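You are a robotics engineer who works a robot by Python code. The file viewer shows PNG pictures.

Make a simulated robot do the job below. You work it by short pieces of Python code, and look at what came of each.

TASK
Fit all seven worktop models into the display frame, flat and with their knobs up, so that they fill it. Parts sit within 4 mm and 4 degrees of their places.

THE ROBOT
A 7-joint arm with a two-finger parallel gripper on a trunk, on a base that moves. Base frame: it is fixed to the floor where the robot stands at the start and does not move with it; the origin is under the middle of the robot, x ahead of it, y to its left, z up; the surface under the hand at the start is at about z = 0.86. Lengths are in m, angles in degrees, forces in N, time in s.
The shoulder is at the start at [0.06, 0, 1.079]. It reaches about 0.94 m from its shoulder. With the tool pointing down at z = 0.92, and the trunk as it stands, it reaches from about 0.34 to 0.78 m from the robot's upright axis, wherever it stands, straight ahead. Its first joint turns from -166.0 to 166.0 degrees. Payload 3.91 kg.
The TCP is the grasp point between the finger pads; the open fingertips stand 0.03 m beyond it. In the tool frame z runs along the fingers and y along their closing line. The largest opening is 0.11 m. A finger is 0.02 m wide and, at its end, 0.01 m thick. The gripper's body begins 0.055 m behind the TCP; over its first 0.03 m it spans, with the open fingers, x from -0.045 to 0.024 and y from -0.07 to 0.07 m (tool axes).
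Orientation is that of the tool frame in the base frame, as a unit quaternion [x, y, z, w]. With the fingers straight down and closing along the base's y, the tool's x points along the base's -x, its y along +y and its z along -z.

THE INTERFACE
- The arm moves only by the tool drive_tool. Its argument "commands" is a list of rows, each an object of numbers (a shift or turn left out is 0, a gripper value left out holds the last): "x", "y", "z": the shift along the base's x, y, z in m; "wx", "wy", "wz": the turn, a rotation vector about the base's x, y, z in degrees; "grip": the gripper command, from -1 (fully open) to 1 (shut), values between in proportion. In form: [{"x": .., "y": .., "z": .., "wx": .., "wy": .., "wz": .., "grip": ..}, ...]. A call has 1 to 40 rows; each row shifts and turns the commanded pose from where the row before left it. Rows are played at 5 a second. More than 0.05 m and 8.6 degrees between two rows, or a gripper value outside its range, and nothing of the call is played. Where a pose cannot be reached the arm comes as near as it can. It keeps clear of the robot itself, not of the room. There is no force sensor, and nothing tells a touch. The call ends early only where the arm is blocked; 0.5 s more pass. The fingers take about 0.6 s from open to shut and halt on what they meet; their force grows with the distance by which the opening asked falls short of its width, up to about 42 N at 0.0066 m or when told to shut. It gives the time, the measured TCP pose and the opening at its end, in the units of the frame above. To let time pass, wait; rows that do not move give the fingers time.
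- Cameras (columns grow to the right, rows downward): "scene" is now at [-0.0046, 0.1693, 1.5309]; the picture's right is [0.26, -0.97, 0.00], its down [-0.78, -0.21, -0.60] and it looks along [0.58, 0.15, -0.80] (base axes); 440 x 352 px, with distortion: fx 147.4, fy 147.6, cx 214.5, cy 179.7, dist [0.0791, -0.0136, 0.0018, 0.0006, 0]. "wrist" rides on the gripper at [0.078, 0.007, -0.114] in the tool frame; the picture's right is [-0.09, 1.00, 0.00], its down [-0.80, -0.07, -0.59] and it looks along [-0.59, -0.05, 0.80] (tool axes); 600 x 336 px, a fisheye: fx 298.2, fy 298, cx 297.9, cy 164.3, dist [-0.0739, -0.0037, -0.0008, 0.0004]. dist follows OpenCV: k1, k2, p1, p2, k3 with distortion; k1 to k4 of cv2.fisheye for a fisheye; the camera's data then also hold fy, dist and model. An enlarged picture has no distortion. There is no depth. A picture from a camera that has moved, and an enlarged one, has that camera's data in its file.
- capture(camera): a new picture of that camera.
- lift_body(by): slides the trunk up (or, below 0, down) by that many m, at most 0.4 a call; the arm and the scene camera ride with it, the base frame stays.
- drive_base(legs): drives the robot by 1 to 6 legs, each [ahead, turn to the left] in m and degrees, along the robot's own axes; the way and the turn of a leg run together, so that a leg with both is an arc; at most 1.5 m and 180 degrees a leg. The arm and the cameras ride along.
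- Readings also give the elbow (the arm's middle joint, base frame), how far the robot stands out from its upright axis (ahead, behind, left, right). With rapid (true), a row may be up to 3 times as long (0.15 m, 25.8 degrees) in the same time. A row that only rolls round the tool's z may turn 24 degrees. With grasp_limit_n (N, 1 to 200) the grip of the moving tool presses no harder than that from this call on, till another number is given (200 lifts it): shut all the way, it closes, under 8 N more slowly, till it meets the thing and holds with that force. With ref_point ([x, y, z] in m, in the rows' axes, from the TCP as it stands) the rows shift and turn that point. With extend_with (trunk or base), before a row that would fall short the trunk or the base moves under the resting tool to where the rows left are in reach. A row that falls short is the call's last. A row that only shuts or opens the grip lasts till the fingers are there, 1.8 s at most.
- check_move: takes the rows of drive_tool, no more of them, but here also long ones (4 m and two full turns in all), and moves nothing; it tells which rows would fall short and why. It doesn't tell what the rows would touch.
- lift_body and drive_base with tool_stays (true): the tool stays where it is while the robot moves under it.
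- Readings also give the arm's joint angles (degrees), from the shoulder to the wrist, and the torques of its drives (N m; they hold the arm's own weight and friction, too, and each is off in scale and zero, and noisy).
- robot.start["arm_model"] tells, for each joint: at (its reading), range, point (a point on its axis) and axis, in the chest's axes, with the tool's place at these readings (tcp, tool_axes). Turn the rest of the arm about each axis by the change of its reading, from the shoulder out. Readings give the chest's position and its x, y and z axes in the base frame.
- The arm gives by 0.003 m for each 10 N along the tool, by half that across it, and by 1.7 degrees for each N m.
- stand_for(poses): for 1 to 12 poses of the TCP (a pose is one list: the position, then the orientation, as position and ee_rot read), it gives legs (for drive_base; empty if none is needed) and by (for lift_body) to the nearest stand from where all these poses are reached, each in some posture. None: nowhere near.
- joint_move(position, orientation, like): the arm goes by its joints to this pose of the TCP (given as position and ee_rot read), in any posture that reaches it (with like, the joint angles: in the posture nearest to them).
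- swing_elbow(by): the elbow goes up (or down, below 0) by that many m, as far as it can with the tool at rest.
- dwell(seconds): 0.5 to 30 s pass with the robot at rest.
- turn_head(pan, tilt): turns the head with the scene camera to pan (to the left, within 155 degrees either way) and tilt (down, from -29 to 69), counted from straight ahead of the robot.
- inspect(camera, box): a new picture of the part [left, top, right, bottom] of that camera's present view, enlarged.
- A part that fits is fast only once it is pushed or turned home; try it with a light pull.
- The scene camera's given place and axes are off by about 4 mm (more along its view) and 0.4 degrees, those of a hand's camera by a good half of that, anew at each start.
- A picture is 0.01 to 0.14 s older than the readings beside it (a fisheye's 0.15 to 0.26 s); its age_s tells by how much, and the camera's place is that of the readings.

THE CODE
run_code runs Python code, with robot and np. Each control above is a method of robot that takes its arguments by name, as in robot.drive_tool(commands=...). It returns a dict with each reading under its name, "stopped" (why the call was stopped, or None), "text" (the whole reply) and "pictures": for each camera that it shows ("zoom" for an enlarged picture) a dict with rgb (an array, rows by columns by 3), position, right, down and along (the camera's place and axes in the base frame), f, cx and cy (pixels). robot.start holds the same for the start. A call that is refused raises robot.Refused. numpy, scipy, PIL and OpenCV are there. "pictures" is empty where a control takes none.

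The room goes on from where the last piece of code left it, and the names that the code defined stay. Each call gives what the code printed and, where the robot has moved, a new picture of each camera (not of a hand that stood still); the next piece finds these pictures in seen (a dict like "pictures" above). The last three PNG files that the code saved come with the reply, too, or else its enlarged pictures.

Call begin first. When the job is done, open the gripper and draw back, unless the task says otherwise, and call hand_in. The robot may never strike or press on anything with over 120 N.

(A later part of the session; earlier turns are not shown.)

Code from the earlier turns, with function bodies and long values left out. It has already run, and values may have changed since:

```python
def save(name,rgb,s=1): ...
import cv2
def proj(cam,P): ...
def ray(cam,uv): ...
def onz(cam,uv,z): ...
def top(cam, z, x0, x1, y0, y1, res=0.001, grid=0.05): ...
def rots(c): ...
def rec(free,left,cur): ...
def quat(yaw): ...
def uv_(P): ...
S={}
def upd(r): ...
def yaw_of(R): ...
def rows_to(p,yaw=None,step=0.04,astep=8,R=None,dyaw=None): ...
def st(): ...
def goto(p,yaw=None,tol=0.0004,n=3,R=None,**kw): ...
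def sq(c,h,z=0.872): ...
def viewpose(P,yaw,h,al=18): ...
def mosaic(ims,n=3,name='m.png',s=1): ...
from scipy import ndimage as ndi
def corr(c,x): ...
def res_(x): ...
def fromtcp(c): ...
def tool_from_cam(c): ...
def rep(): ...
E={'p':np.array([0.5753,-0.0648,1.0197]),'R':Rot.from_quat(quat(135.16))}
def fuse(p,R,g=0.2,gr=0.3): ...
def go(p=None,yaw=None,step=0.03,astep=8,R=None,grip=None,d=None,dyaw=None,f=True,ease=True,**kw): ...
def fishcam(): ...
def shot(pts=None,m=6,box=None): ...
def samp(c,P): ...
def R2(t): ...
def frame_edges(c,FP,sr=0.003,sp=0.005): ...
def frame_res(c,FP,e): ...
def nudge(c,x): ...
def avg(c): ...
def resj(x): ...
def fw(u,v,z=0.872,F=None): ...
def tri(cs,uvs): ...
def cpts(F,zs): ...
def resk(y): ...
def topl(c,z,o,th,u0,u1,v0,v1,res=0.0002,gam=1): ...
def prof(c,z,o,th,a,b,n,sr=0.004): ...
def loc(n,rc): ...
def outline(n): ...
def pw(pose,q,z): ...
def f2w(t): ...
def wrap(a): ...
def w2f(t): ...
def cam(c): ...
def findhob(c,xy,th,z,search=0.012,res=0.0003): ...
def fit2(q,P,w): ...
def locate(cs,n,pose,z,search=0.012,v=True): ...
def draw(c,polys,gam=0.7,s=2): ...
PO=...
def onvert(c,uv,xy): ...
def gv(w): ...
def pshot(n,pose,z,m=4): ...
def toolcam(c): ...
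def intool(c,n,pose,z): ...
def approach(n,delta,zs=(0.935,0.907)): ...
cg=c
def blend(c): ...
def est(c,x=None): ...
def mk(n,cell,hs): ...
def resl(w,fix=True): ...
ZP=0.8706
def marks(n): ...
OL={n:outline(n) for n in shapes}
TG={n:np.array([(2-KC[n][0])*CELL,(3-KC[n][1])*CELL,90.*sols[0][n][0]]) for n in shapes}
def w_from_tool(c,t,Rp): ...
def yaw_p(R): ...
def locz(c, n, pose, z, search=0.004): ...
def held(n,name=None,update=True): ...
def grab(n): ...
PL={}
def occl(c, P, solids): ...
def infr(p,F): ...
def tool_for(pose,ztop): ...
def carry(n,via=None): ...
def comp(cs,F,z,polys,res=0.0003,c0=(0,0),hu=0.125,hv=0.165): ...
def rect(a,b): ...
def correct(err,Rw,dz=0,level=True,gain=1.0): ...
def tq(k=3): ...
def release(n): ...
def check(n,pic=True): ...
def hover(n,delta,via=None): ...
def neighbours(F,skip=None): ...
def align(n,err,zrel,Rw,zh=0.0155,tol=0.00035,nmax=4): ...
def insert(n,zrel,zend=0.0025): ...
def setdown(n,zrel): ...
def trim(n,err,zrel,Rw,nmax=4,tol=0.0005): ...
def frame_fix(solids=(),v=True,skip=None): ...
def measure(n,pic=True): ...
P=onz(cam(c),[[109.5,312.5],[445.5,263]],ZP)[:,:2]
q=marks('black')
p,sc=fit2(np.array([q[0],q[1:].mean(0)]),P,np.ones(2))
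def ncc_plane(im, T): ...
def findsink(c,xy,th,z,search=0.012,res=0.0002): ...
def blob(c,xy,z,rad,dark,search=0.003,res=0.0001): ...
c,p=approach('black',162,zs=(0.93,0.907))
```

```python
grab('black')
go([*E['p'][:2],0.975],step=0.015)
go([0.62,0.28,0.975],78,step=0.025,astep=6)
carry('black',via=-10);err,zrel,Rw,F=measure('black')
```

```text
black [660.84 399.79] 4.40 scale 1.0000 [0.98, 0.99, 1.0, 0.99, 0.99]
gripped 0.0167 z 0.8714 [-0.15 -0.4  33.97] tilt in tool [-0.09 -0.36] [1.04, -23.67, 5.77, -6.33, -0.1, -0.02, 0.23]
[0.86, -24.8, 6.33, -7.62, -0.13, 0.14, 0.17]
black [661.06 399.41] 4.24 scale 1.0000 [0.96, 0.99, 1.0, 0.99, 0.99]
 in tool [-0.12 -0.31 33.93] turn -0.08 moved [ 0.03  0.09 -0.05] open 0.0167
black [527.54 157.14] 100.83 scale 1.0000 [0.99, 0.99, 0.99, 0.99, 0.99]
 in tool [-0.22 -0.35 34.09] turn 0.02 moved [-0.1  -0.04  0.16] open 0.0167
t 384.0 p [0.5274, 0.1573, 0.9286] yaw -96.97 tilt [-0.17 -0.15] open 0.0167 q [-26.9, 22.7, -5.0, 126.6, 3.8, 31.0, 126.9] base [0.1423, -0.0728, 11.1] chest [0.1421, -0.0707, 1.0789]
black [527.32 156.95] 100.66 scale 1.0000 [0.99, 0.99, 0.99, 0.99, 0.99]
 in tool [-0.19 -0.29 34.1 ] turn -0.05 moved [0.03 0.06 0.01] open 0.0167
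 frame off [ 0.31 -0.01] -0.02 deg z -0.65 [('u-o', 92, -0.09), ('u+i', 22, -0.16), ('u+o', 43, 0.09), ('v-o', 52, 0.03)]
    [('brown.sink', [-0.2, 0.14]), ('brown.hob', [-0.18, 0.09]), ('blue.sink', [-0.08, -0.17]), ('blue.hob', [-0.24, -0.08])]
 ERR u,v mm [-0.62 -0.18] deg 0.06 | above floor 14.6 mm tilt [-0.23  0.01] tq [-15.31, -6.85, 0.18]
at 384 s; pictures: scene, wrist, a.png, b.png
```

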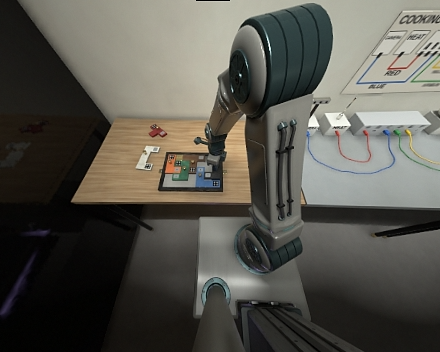

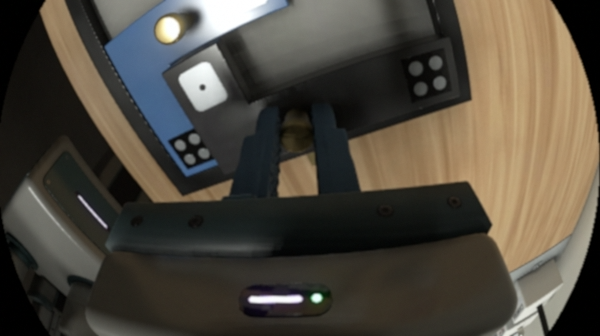

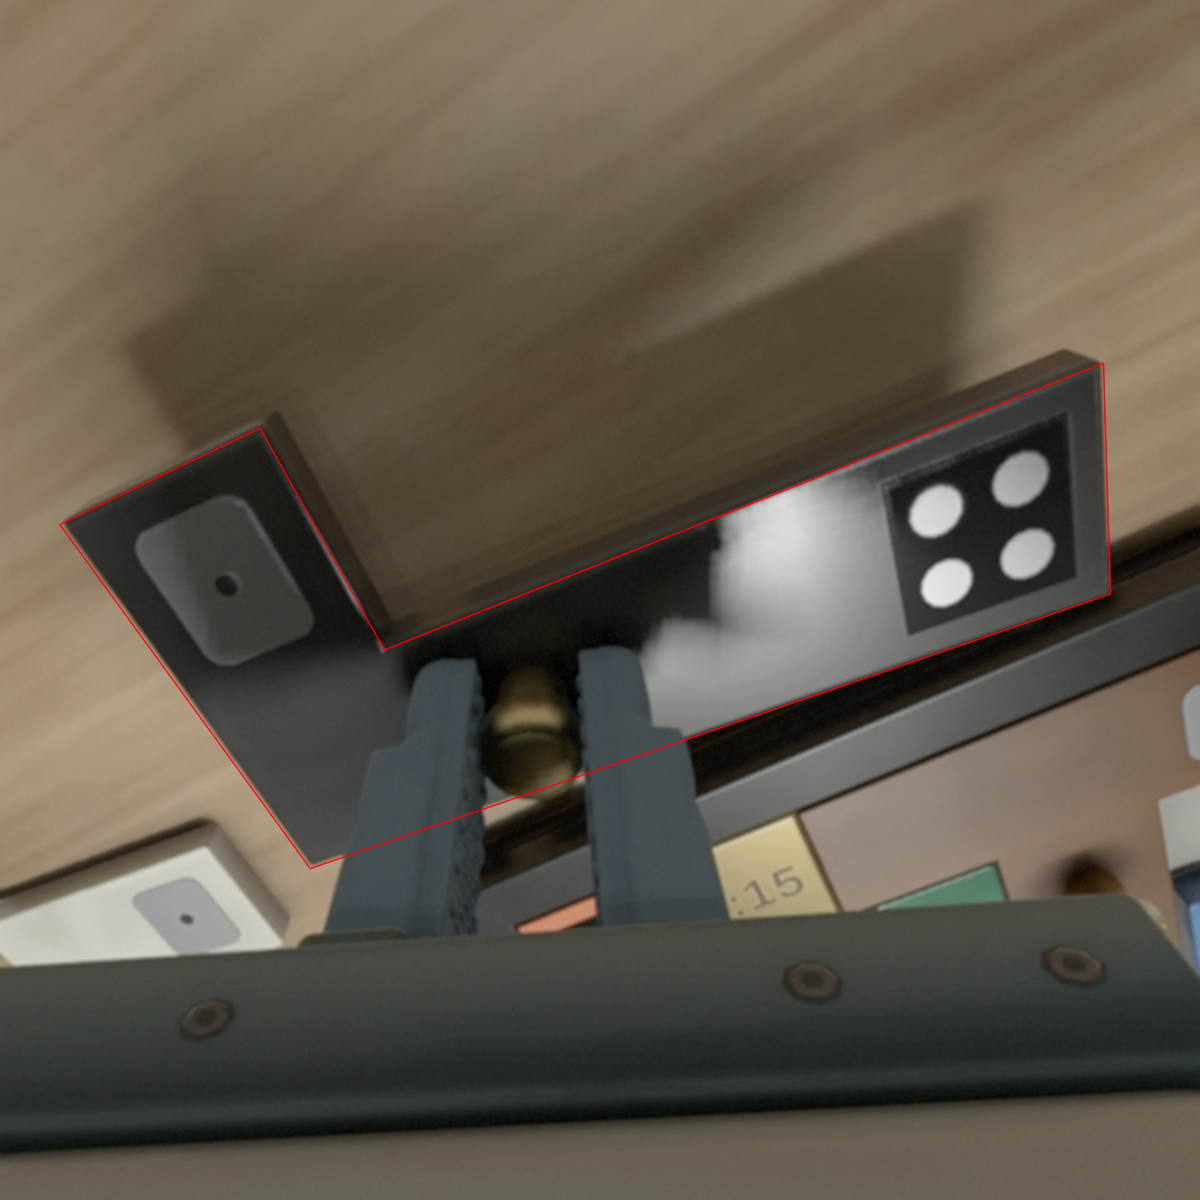

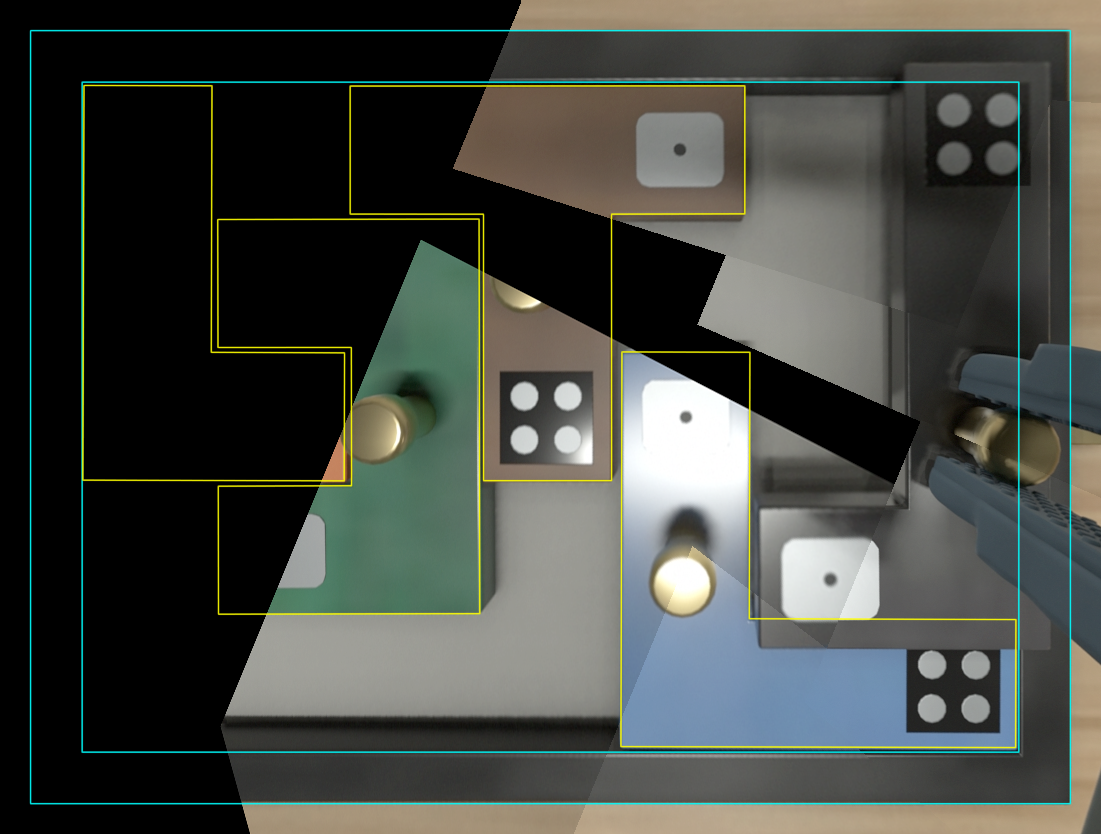

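```python
def dev(n,e): return np.abs(pw(TG[n]+e,OL[n],0)-pw(TG[n],OL[n],0)).max()
def trim(n,err,zrel,Rw,off=np.zeros(3),nmax=5,tol=0.0005):
    for i in range(nmax+1):
        d=dev(n,err-off);print(' worst corner %.2f mm'%(d*1000))
        if d<tol or i==nmax: break
        correct(err-off,Rw,level=False,gain=0.85 if d>0.0012 else 0.5);err,zrel,Rw,F=measure(n,False)
    return err,zrel,Rw,d
off=np.array([0.00005,-0.0003,0])
err,zrel,Rw,d=trim('black',err,zrel,Rw,off)
if d<0.0007:
    ok=insert('black',zrel);err,zrel,Rw,F=measure('black')
```

```text
worst corner 0.74 mm
black [527.35 156.89] 100.66 scale 0.9999 [0.99, 0.99, 0.99, 0.99, 0.99]
 in tool [-0.19 -0.29 34.1 ] turn -0.00 moved [-0.  0.  0.] open 0.0167
 frame off [ 0.26 -0.08] -0.02 deg z -0.68 [('u-o', 92, -0.09), ('u+i', 22, -0.15), ('u+o', 43, 0.09), ('v-o', 52, 0.01)]
    [('brown.sink', [-0.2, 0.14]), ('brown.hob', [-0.17, 0.09]), ('blue.sink', [-0.07, -0.18]), ('blue.hob', [-0.24, -0.09])]
 ERR u,v mm [-0.54 -0.19] deg 0.06 | above floor 14.7 mm tilt [-0.23  0.01] tq [-15.04, -7.0, 0.18]
 worst corner 0.66 mm
black [528.56 157.89] 100.66 scale 1.0000 [0.99, 0.99, 0.99, 0.99, 0.99]
 in tool [-0.2  -0.29 34.08] turn 0.00 moved [-0.01  0.   -0.02] open 0.0167
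 frame off [0.32 0.57] -0.00 deg z -0.08 [('u-o', 94, -0.06), ('u+i', 22, -0.15), ('u+o', 43, 0.13), ('v-o', 51, -0.01)]
    [('brown.sink', [-0.18, 0.13]), ('brown.hob', [-0.19, 0.15]), ('blue.sink', [-0.1, -0.14]), ('blue.hob', [-0.23, -0.12])]
 ERR u,v mm [ 0.61 -0.06] deg 0.04 | above floor 14.6 mm tilt [-0.24 -0.06] tq [-15.69, -6.8, 0.13]
 worst corner 0.57 mm
black [528.06 157.53] 100.74 scale 1.0000 [0.99, 0.99, 0.99, 0.99, 0.99]
 in tool [-0.2  -0.29 34.12] turn -0.00 moved [ 0.   -0.    0.04] open 0.0167
 frame off [0.59 0.26] 0.04 deg z -0.48 [('u-o', 92, -0.07), ('u+i', 22, -0.14), ('u+o', 43, 0.1), ('v-o', 51, -0.0)]
    [('brown.sink', [-0.2, 0.16]), ('brown.hob', [-0.19, 0.08]), ('blue.sink', [-0.07, -0.18]), ('blue.hob', [-0.21, -0.14])]
 ERR u,v mm [-0.24  0.04] deg 0.09 | above floor 14.5 mm tilt [-0.22  0.01] tq [-14.83, -6.94, 0.14]
 worst corner 0.49 mm
  z 13.9 [ 0.25  0.28  0.05 -0.07 -0.    0.07]
  z 11.9 [-0.05 -0.2   0.3   0.05 -0.05  0.02]
  z 9.9 [-0.24 -0.06  0.42  0.33 -0.05  0.2 ]
  z 7.9 [ 0.07  0.02  0.18  0.45 -0.06  0.02]
  z 4.9 [-0.09 -0.07  0.2   0.18 -0.03  0.04]
  z 2.5 [ 0.31 -0.15 -0.33  0.76 -0.2   0.17]
black [527.14 157.42] 100.57 scale 1.0000 [0.99, 0.99, 0.99, 0.99, 0.99]
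 in tool [-0.25 -0.32 34.18] turn -0.00 moved [-0.05 -0.02  0.06] open 0.0167
 frame off [-0.19  0.62] 0.03 deg z -0.17 [('u-o', 76, -0.1), ('u+i', 11, -0.21), ('u+o', 55, 0.08), ('v-o', 33, -0.05)]
    [('brown.sink', [-0.2, 0.1]), ('brown.hob', [-0.13, 0.01]), ('blue.sink', [-0.62, -0.02]), ('blue.hob', [-0.8, -0.05])]
 ERR u,v mm [-0.44 -0.39] deg -0.09 | above floor 1.0 mm tilt [-0.16 -0.07] tq [-15.29, -5.89, 0.33]
at 399 s; pictures: scene, wrist, b.png
```

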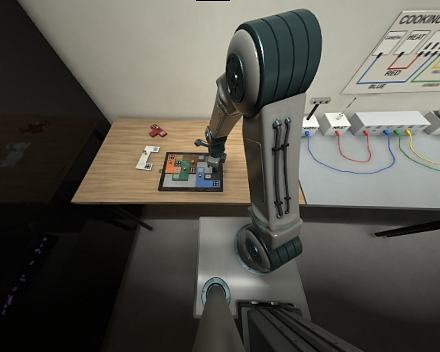

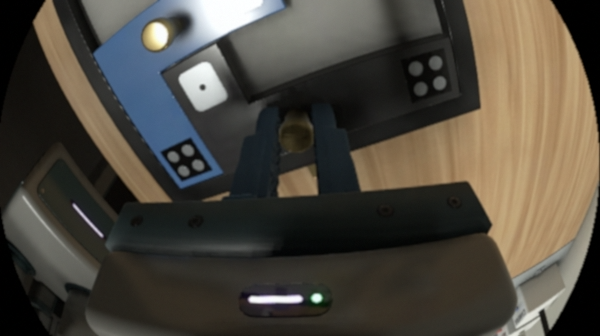

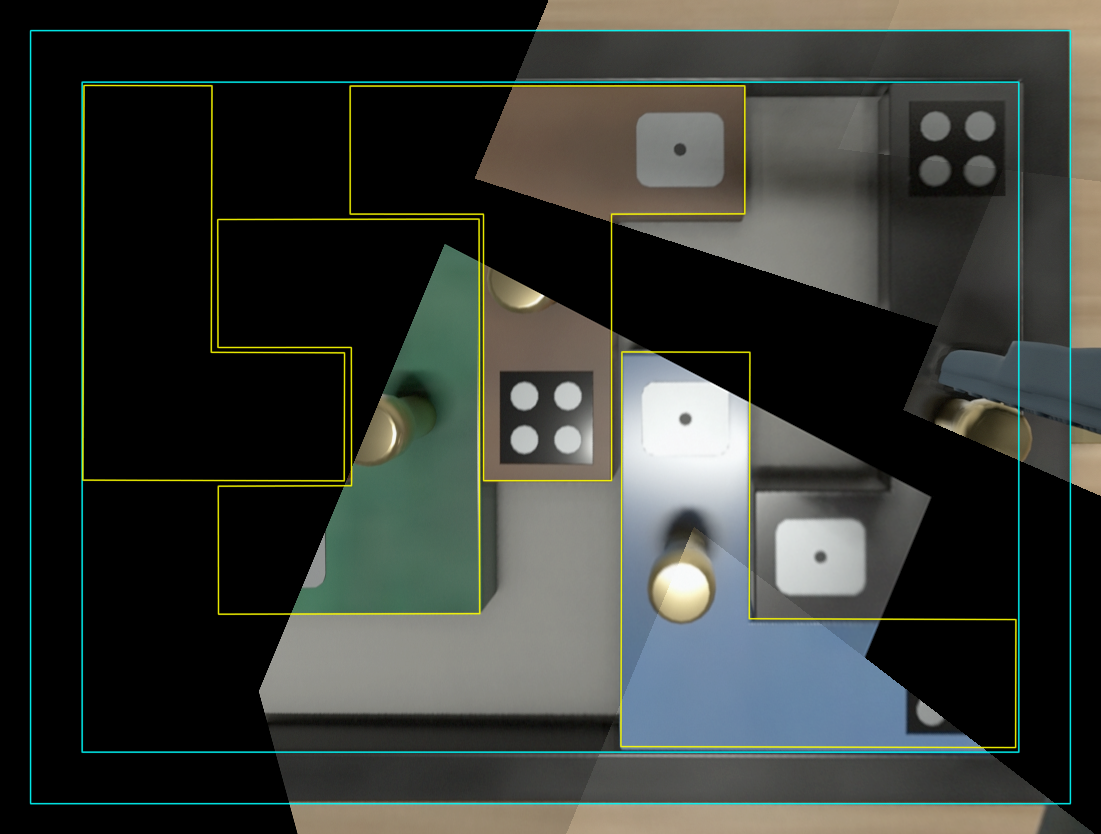

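```python
PL['blue']=PL['blue']+[-0.0006,0,0]
correct(err-off,Rw,level=False,gain=0.6);err,zrel,Rw,F=measure('black',False)
setdown('black',zrel);release('black')
```

```text
black [527.17 157.54] 100.63 scale 0.9999 [0.99, 0.99, 0.99, 0.99, 0.99]
 in tool [-0.25 -0.31 34.22] turn -0.01 moved [0.01 0.01 0.04] open 0.0167
 frame off [-0.16  0.66] 0.03 deg z -0.13 [('u-o', 76, -0.08), ('u+i', 11, -0.23), ('u+o', 55, 0.07), ('v-o', 33, -0.05)]
    [('brown.sink', [-0.23, 0.1]), ('brown.hob', [-0.19, 0.06]), ('blue.sink', [-0.09, -0.04]), ('blue.hob', [-0.21, -0.05])]
 ERR u,v mm [-0.43 -0.32] deg -0.02 | above floor 0.9 mm tilt [-0.17  0.02] tq [-15.37, -6.37, 0.08]
  z 1.0 [ 0.09  0.18  0.06 -0.06  0.03  0.  ]
  z 0.2 [0.05 0.23 0.1  0.3  0.   0.  ]
  z -0.6 [0.7  0.95 0.53 0.11 0.08 0.12]
 frame off [-0.56  0.14] 0.12 deg z -0.38 [('u-o', 100, -0.04), ('u+i', 18, -0.18), ('u+o', 68, 0.06), ('v-o', 43, -0.0)]
    [('brown.sink', [-0.23, 0.05]), ('brown.hob', [-0.22, -0.02]), ('blue.sink', [-0.1, -0.11]), ('blue.hob', [-0.13, -0.13])]
black [528.01 157.17] 100.61 scale 1.0010 [0.99, 0.99, 0.99, 0.99, 0.99]
 PLACED black [ 0.64 -0.4 ] -0.13 deg open 0.0338
at 412 s; pictures: scene, wrist, b.png
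```

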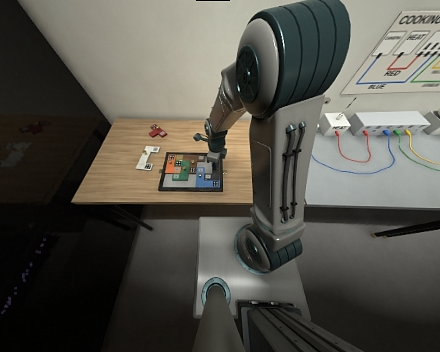

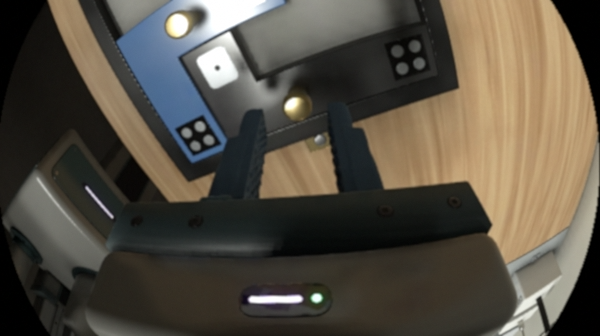

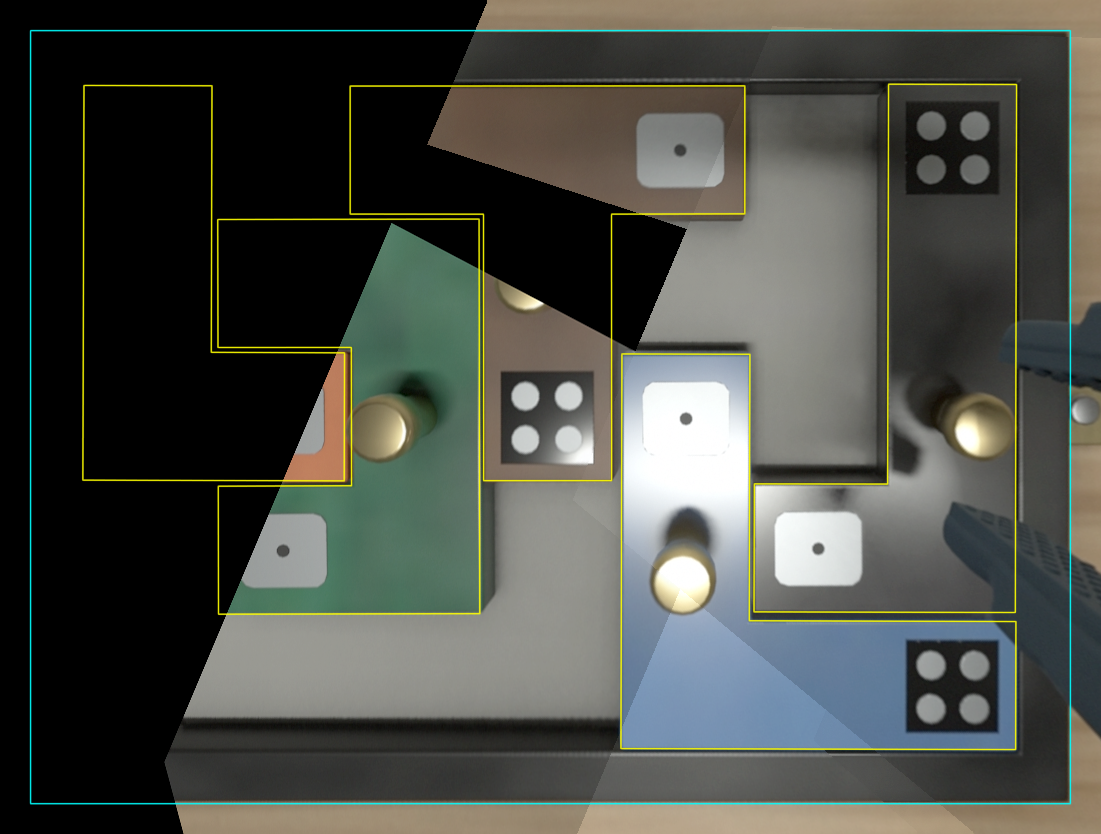

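```python
PL['brown']=PL['brown']+[-0.00015,0,0]
go([*E['p'][:2],0.985],step=0.02)
go([0.55,0.33,0.985],-10)
go([0.55,0.45,0.985],93)
print(robot.check_move(commands=[dict(x=0.013,y=0.11),dict(z=-0.08)])['text'])
PO['white']=np.array([0.563,0.556,3.])
hover('white',90)
```

```text
every row is in reach
white [562.05 558.35] 4.13 scale 1.0023 [0.99, 0.99, 1.0, 0.98, 1.0]
t 423.6 p [0.564, 0.5553, 0.9837] yaw 92.92 tilt [ 0.   -0.16] open 0.0357 q [-39.4, 68.5, 35.5, 32.3, -33.0, 84.6, -24.2] base [0.1423, -0.0728, 11.0] chest [0.1413, -0.0716, 1.0801]
at 424 s; pictures: scene, wrist, a.png
```

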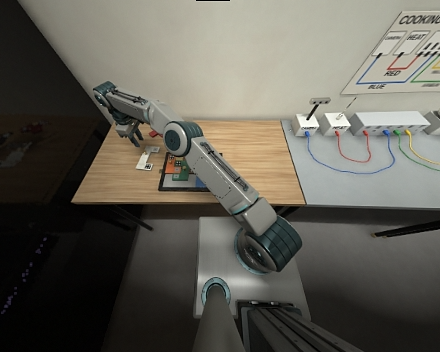

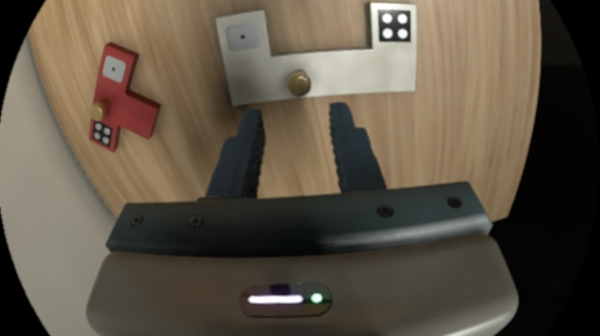

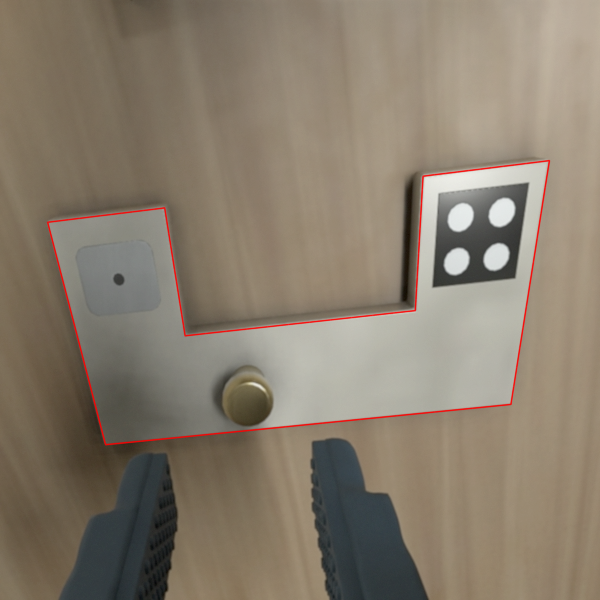

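```python
c,p=approach('white',90);st()
_=grab('white');st()
```

```text
white [562.2  558.06] 4.08 scale 1.0008 [0.99, 0.99, 1.0, 0.99, 1.0]
knob foot in tool [ 1.  -0.2 64.1] est [561.9 558.6 934.8]
white [562.12 557.89] 4.06 scale 1.0019 [0.99, 1.0, 1.0, 1.0, 1.0]
knob foot in tool [-0.4  0.5 37.1] est [562.4 557.5 907.4]
t 427.0 p [0.5622, 0.5581, 0.9081] yaw 93.89 tilt [-0.09  0.24] open 0.0357 q [-38.5, 72.3, 34.2, 37.5, -33.4, 76.0, -23.8] base [0.1423, -0.0728, 11.1] chest [0.1413, -0.0716, 1.0801]
white [563.  558.9] 4.02 scale 1.0000 [0.99, 1.0, 1.0, 1.0, 1.0]
gripped 0.0169 z 0.871 [-0.25 -0.45 34.79] tilt in tool [-0.03  0.  ] [0.63, -26.35, 3.46, -7.97, 0.02, -0.04, 0.22]
[0.64, -28.47, 3.49, -9.01, -0.06, 0.27, 0.2]
white [562.7  558.19] 4.08 scale 0.9999 [0.99, 1.0, 1.0, 1.0, 1.0]
 in tool [-0.31 -0.47 34.94] turn 0.02 moved [-0.06 -0.02  0.15] open 0.0169
t 433.9 p [0.562, 0.5591, 0.9447] yaw 93.89 tilt [-0.01  0.16] open 0.0169 q [-39.0, 70.1, 34.2, 35.4, -32.5, 79.9, -24.6] base [0.1423, -0.0728, 11.1] chest [0.1414, -0.0714, 1.0801]
at 434 s; pictures: scene, wrist, a.png
```

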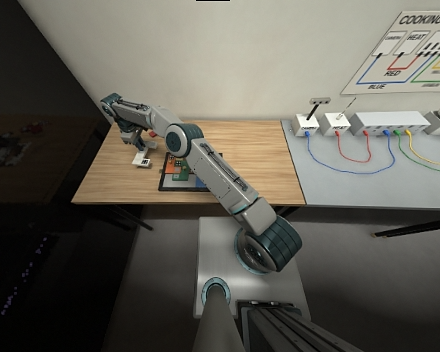

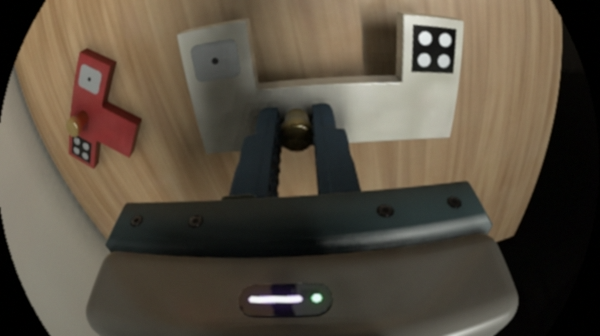

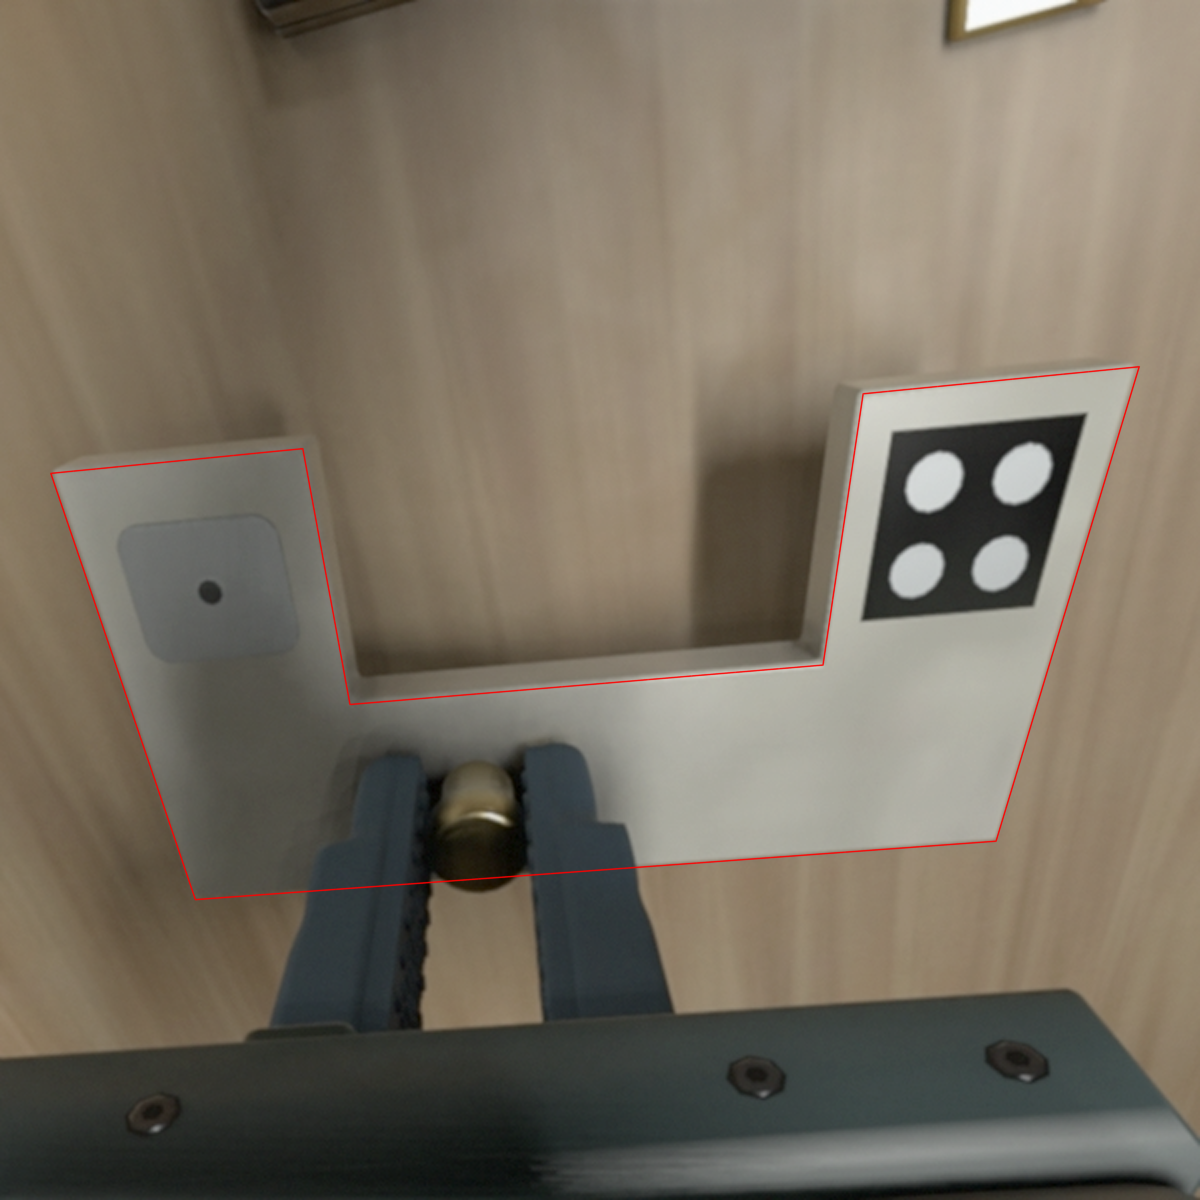

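```python
carry('white');err,zrel,Rw,F=measure('white')
off=np.array([0.0,0.0002,0])
err,zrel,Rw,d=trim('white',err,zrel,Rw,off)
```

```text
white [411.99 338.54] 100.51 scale 1.0000 [0.97, 0.97, 0.99, 0.97, 0.98]
 in tool [-0.41 -0.58 35.36] turn 0.06 moved [-0.1  -0.11  0.43] open 0.0169
t 442.2 p [0.4114, 0.339, 0.9288] yaw -169.22 tilt [-0.21 -0.25] open 0.0169 q [-6.6, 44.1, 58.4, 115.5, -50.0, 50.5, -86.4] base [0.1423, -0.0728, 11.1] chest [0.1414, -0.0716, 1.08]
white [411.58 338.84] 100.83 scale 1.0000 [0.97, 0.98, 0.99, 0.97, 0.97]
 in tool [-0.35 -0.5  35.16] turn -0.12 moved [ 0.06  0.07 -0.21] open 0.0169
 frame off [0.77 0.97] 0.05 deg z 0.17 [('u-o', 61, 0.06), ('v+o', 38, 0.02)]
    [('green.sink', [0.02, -0.37]), ('brown.hob', [0.06, 0.11]), ('blue.sink', [0.09, 0.08]), ('blue.hob', [0.04, -0.1]), ('black.sink', [0.19, 0.14])]
 ERR u,v mm [-1.47 -0.88] deg 0.17 | above floor 13.6 mm tilt [0.11 0.2 ] tq [-16.55, -6.35, 0.23]
 worst corner 1.64 mm
white [412.46 340.24] 100.59 scale 1.0000 [0.96, 0.98, 0.99, 0.97, 0.98]
 in tool [-0.42 -0.54 35.3 ] turn 0.07 moved [-0.06 -0.03  0.15] open 0.0169
 frame off [0.5  1.02] 0.05 deg z 0.29 [('u-o', 61, 0.03), ('v+o', 37, 0.12)]
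    [('green.sink', [-0.02, -0.4]), ('brown.hob', [0.03, -0.0]), ('blue.sink', [0.01, -0.03]), ('blue.hob', [0.08, 0.03]), ('orange.sink', [-0.08, -0.25]), ('black.sink', [0.23, 0.11])]
 ERR u,v mm [-0.09  0.22] deg -0.08 | above floor 13.3 mm tilt [ 0.03 -0.08] tq [-16.77, -6.22, 0.23]
 worst corner 0.23 mm
at 444 s; pictures: scene, wrist, b.png
```

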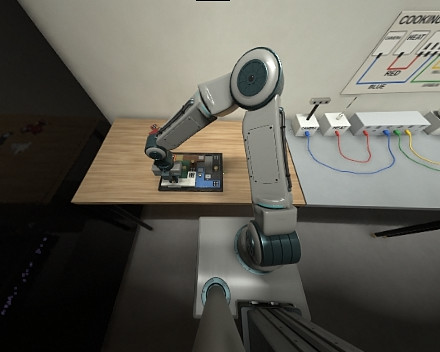

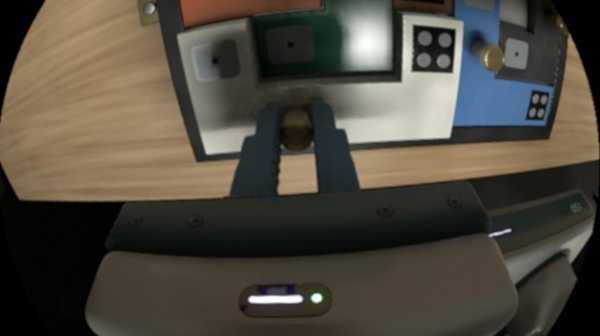

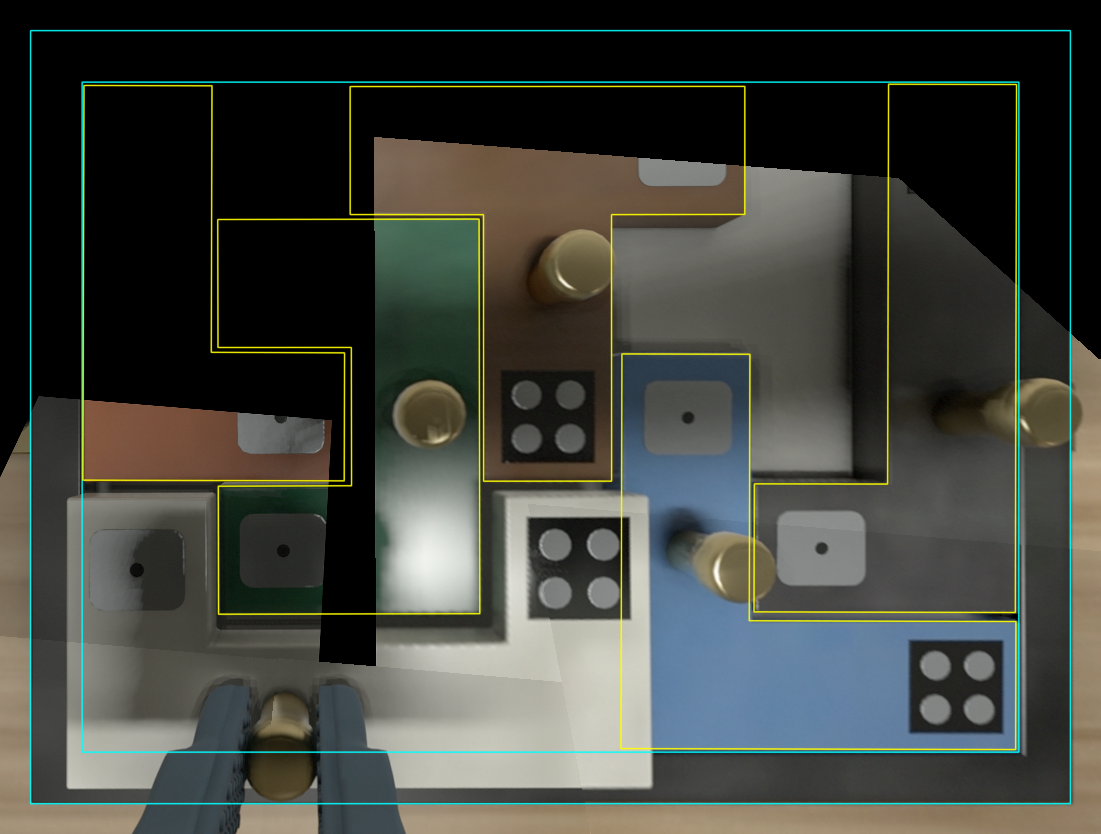

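```python
ok=insert('white',zrel);err,zrel,Rw,F=measure('white')
```

```text
z 12.6 [-0.2  -0.31  0.12 -0.17  0.    0.03]
  z 10.6 [-0.29 -0.33 -0.39 -0.12  0.01  0.03]
  z 8.6 [-0.03 -0.18 -0.32 -0.19  0.01  0.01]
  z 6.6 [ 0.12 -0.51 -0.06  0.13  0.01 -0.01]
  z 3.6 [-0.26 -0.46 -0.15  0.03 -0.05 -0.01]
  z 2.5 [-0.36 -0.27 -0.27  0.28  0.    0.03]
white [412.52 340.05] 100.62 scale 1.0000 [0.97, 0.98, 0.99, 0.97, 0.97]
 in tool [-0.5  -0.55 35.56] turn -0.02 moved [-0.09 -0.02  0.25] open 0.0169
 frame off [0.68 0.46] 0.06 deg z 0.08 [('u-o', 62, 0.07), ('v+o', 67, -0.01)]
    [('brown.hob', [0.09, 0.16]), ('blue.sink', [0.08, 0.13]), ('blue.hob', [0.06, -0.15]), ('orange.sink', [-0.06, -0.18]), ('black.sink', [0.22, 0.1])]
 ERR u,v mm [-0.11  0.64] deg -0.06 | above floor 1.7 mm tilt [0.05 0.04] tq [-17.0, -6.27, 0.23]
at 456 s; pictures: scene, wrist, b.png
```

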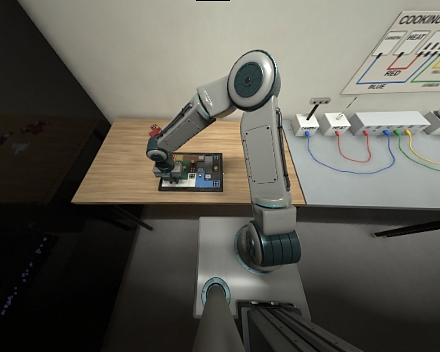

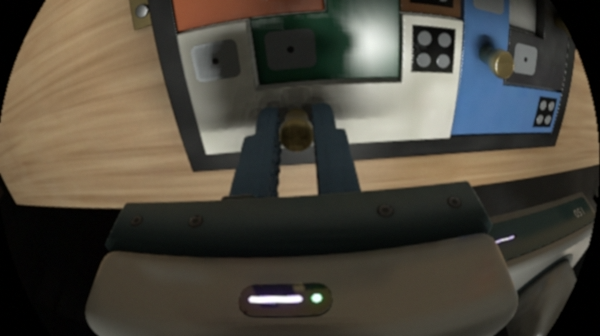

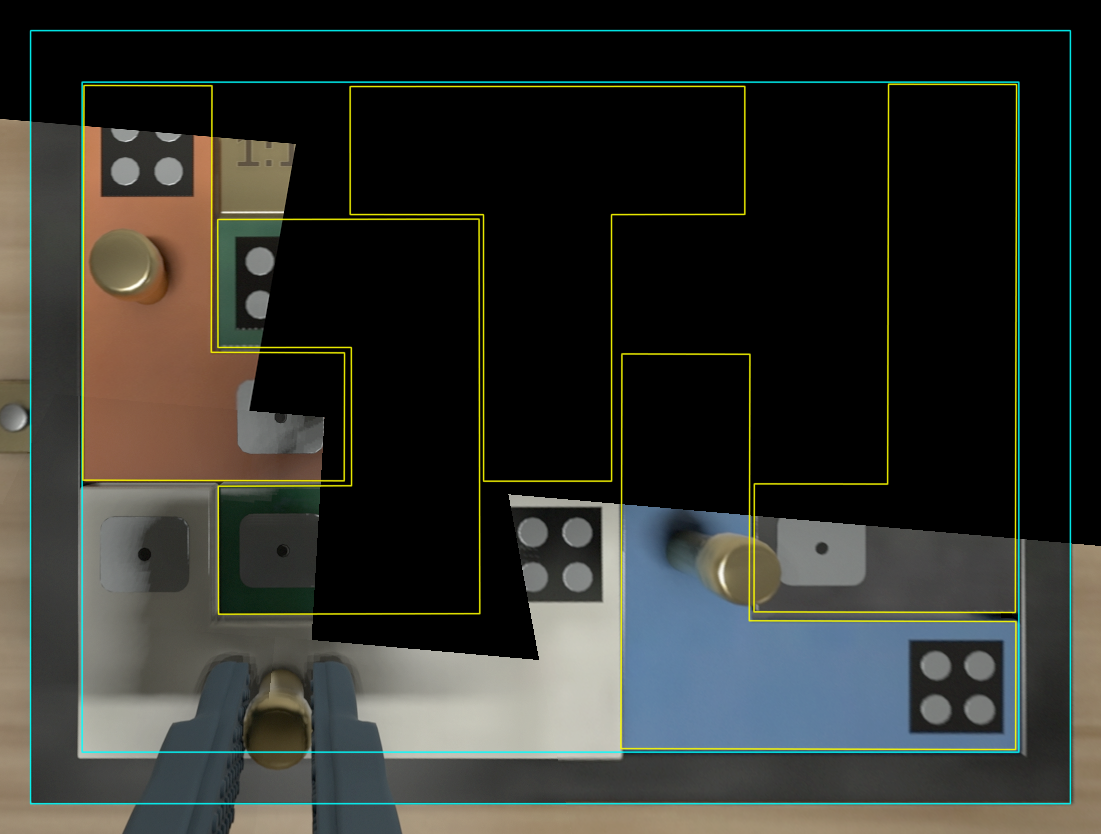

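```python
setdown('white',zrel);release('white')
go(d=[0,0,0.07],step=0.02)
go([0.52,0.2,1.08],100)
go([0.58,0.02,1.12],11);st()
```

```text
z 1.0 [-0.26 -0.22  0.41 -0.14  0.03 -0.06]
  z 0.2 [-0.17  0.11  0.3  -0.06  0.05 -0.07]
  z -0.6 [-0.36  0.05  0.23  0.15  0.02 -0.23]
  z -1.4 [-0.43  0.27  0.06 -0.03  0.02 -0.06]
  z -2.2 [-0.15  0.96 -0.39  0.42  0.02 -0.2 ]
 frame off [0.09 0.9 ] 0.13 deg z 0.05 [('u-o', 65, 0.05), ('v-o', 49, 0.01), ('v+o', 39, 0.05)]
    [('brown.hob', [0.08, -0.1]), ('blue.sink', [0.06, -0.11]), ('blue.hob', [0.11, -0.01]), ('black.sink', [0.21, 0.02]), ('black.hob', [-0.18, 0.32])]
white marks not seen 0.96 0.44
t 481.1 p [0.5794, 0.0203, 1.1196] yaw 11.02 tilt [-0.13  0.1 ] open 0.0334 q [32.1, 4.2, 34.3, 114.6, -2.6, 62.0, 3.4] base [0.1423, -0.0728, 11.1] chest [0.1429, -0.0709, 1.0791]
at 481 s; pictures: scene, wrist, 1028_zoom.png, 1029_zoom.png, 1030_zoom.png
```

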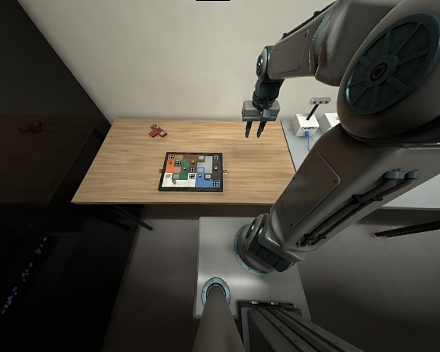

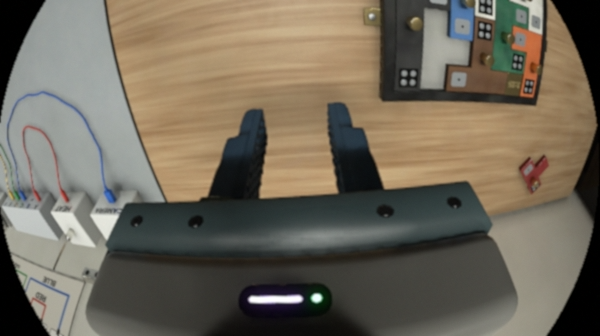

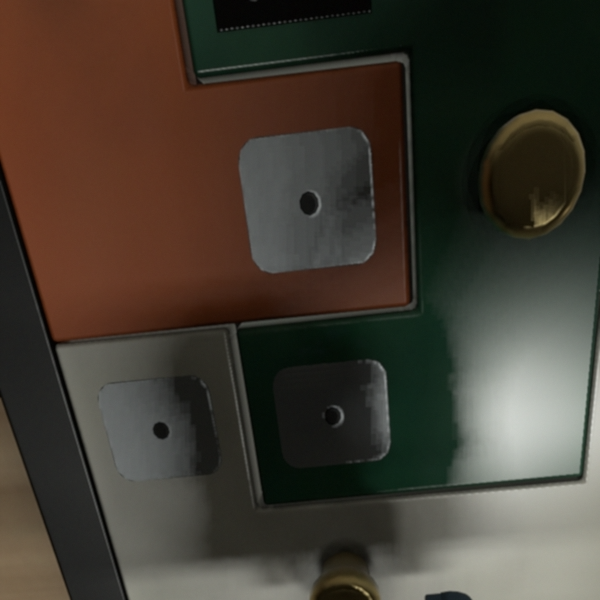

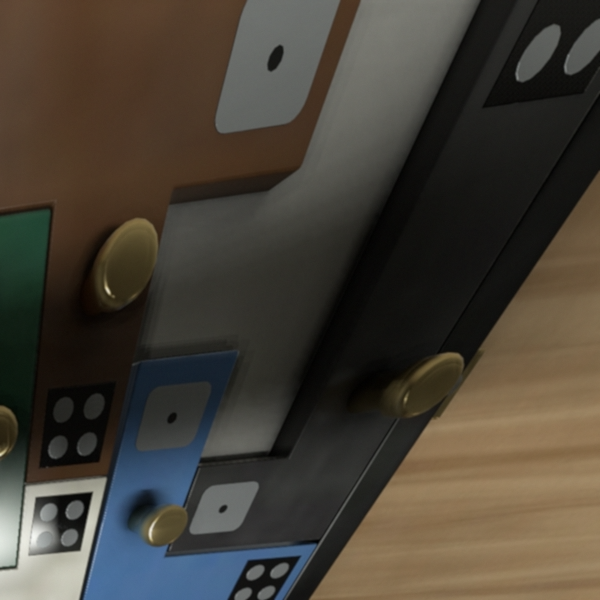

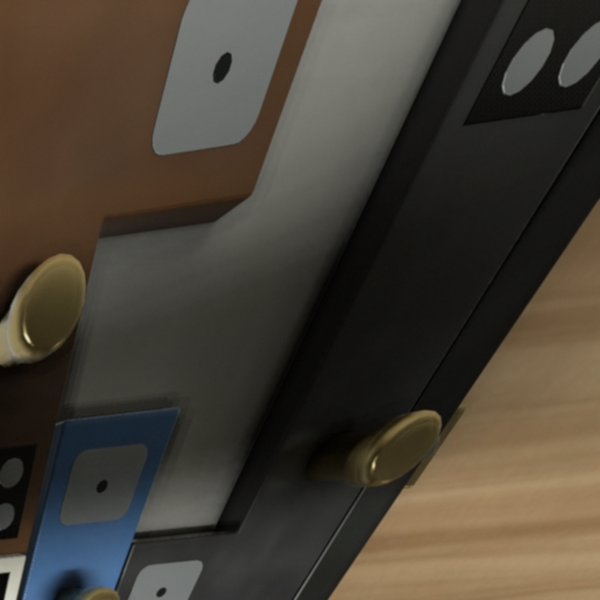

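```python
PL['white']=TG['white']+np.array([-0.0001,0.0006,-0.06])
go([0.60,-0.06,1.12],11)
r=upd(robot.drive_base(legs=[[-0.36,0],[0,49.3],[0.385,0],[0,-50]]));st()
print(uv_(r['robot x, y, heading']),uv_(r['chest position']))
```

```text
t 491.9 p [0.4417, 0.1793, 1.1192] yaw 8.49 tilt [-0.12  0.11] open 0.0334 q [37.7, 6.0, 28.4, 112.5, -3.2, 62.4, -7.6] base [-0.0174, 0.1866, 8.8] chest [-0.0176, 0.1866, 1.0797]
[0.01624489 0.18670411] [0.01604812 0.18673987]
at 492 s; pictures: scene, wrist
```

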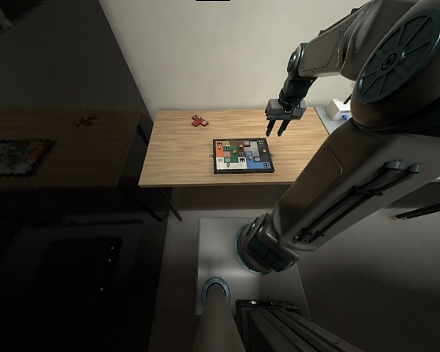

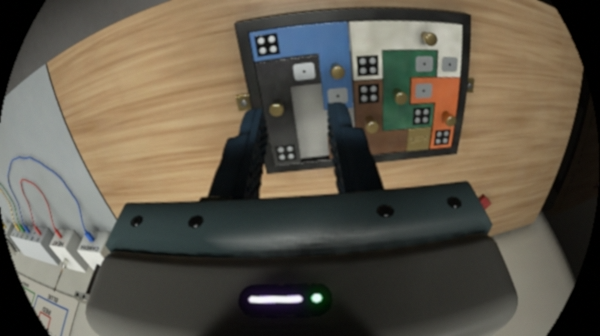

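```python
r=upd(robot.drive_base(legs=[[0,1.7],[0.105,0]]));r=upd(robot.dwell(seconds=1));st()
print(uv_(r['robot x, y, heading']),uv_(r['chest position']))
pc,Rc=tool_from_cam(robot.capture(camera='wrist')['pictures']['wrist']);E['p']=(pc+S['p'])/2;E['R']=Rc
go([0.62,0.40,1.05],-20)
PO['red']=np.array([0.751,0.558,52.])
print(robot.check_move(commands=[dict(x=0.131,y=0.158,z=-0.065,wz=-18),dict(z=-0.08)])['text'])
hover('red',-90)
```

```text
t 494.6 p [0.5447, 0.2115, 1.1201] yaw 9.98 tilt [-0.24  0.09] open 0.0334 q [37.7, 6.0, 28.4, 112.5, -3.2, 62.4, -7.6] base [0.0868, 0.2079, 10.8] chest [0.0875, 0.2071, 1.0782]
[0.1225742  0.18902967] [0.12311988 0.1881174 ]
every row is in reach
red [754.95 562.34] 58.02 scale 1.0020 [0.99, 0.99, 0.99, 0.99, 0.99]
t 501.3 p [0.7516, 0.558, 0.9833] yaw -37.81 tilt [-0.22  0.07] open 0.0356 q [-11.9, 60.8, 19.3, 44.5, -17.0, 77.0, 73.9] base [0.0868, 0.2079, 10.8] chest [0.0877, 0.2067, 1.0787]
at 501 s; pictures: scene, wrist, a.png
```

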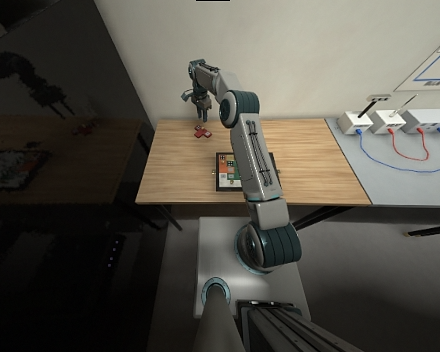

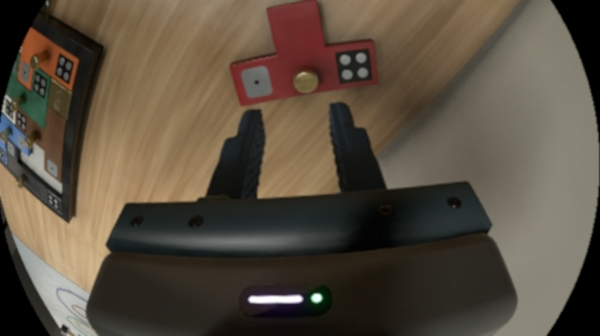

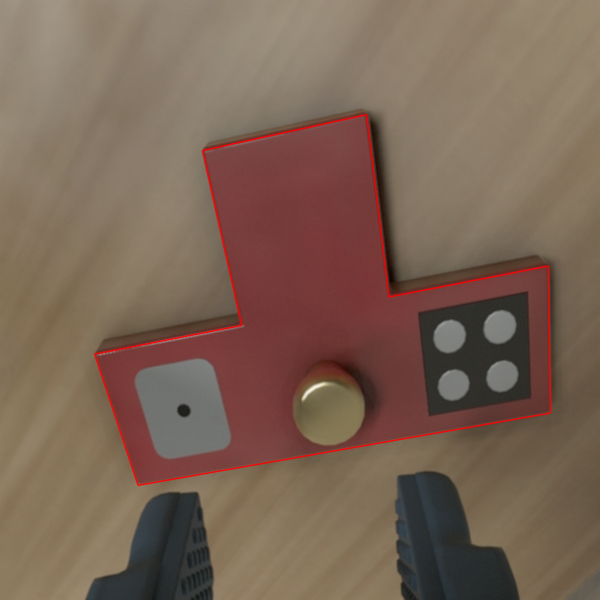

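```python
go(grip=gv(0.031))
c,p=approach('red',-90,zs=(0.935,0.92));st()
go([*PO['red'][:2],0.907],step=0.01)
c=pshot('red',PO['red'],ZP,6);p=locate(cam(c),'red',PO['red'],ZP,0.004)
save('b.png',draw(cam(c),[(pw(PO['red'],OL['red'],ZP),(0,255,255))],s=1))
```

```text
red [754.26 562.92] 57.91 scale 1.0001 [0.99, 0.98, 0.99, 0.99, 0.99]
knob foot in tool [-0.8  0.3 64.7] est [754.2 562.7 935.2]
red [754.65 562.51] 57.90 scale 1.0049 [0.99, 0.97, 0.99, 0.99, 0.99]
knob foot in tool [ 0.7  0.2 49.9] est [755.  562.3 920.3]
t 505.7 p [0.7555, 0.5619, 0.9205] yaw -32.05 tilt [0. 0.] open 0.0308 q [-12.1, 65.5, 19.0, 45.5, -18.3, 71.1, 68.6] base [0.0868, 0.2079, 10.8] chest [0.0877, 0.2067, 1.0787]
red [754.74 562.64] 57.90 scale 1.0050 [0.99, 0.96, 0.98, 1.0, 0.99]
at 507 s; pictures: scene, wrist, b.png
```

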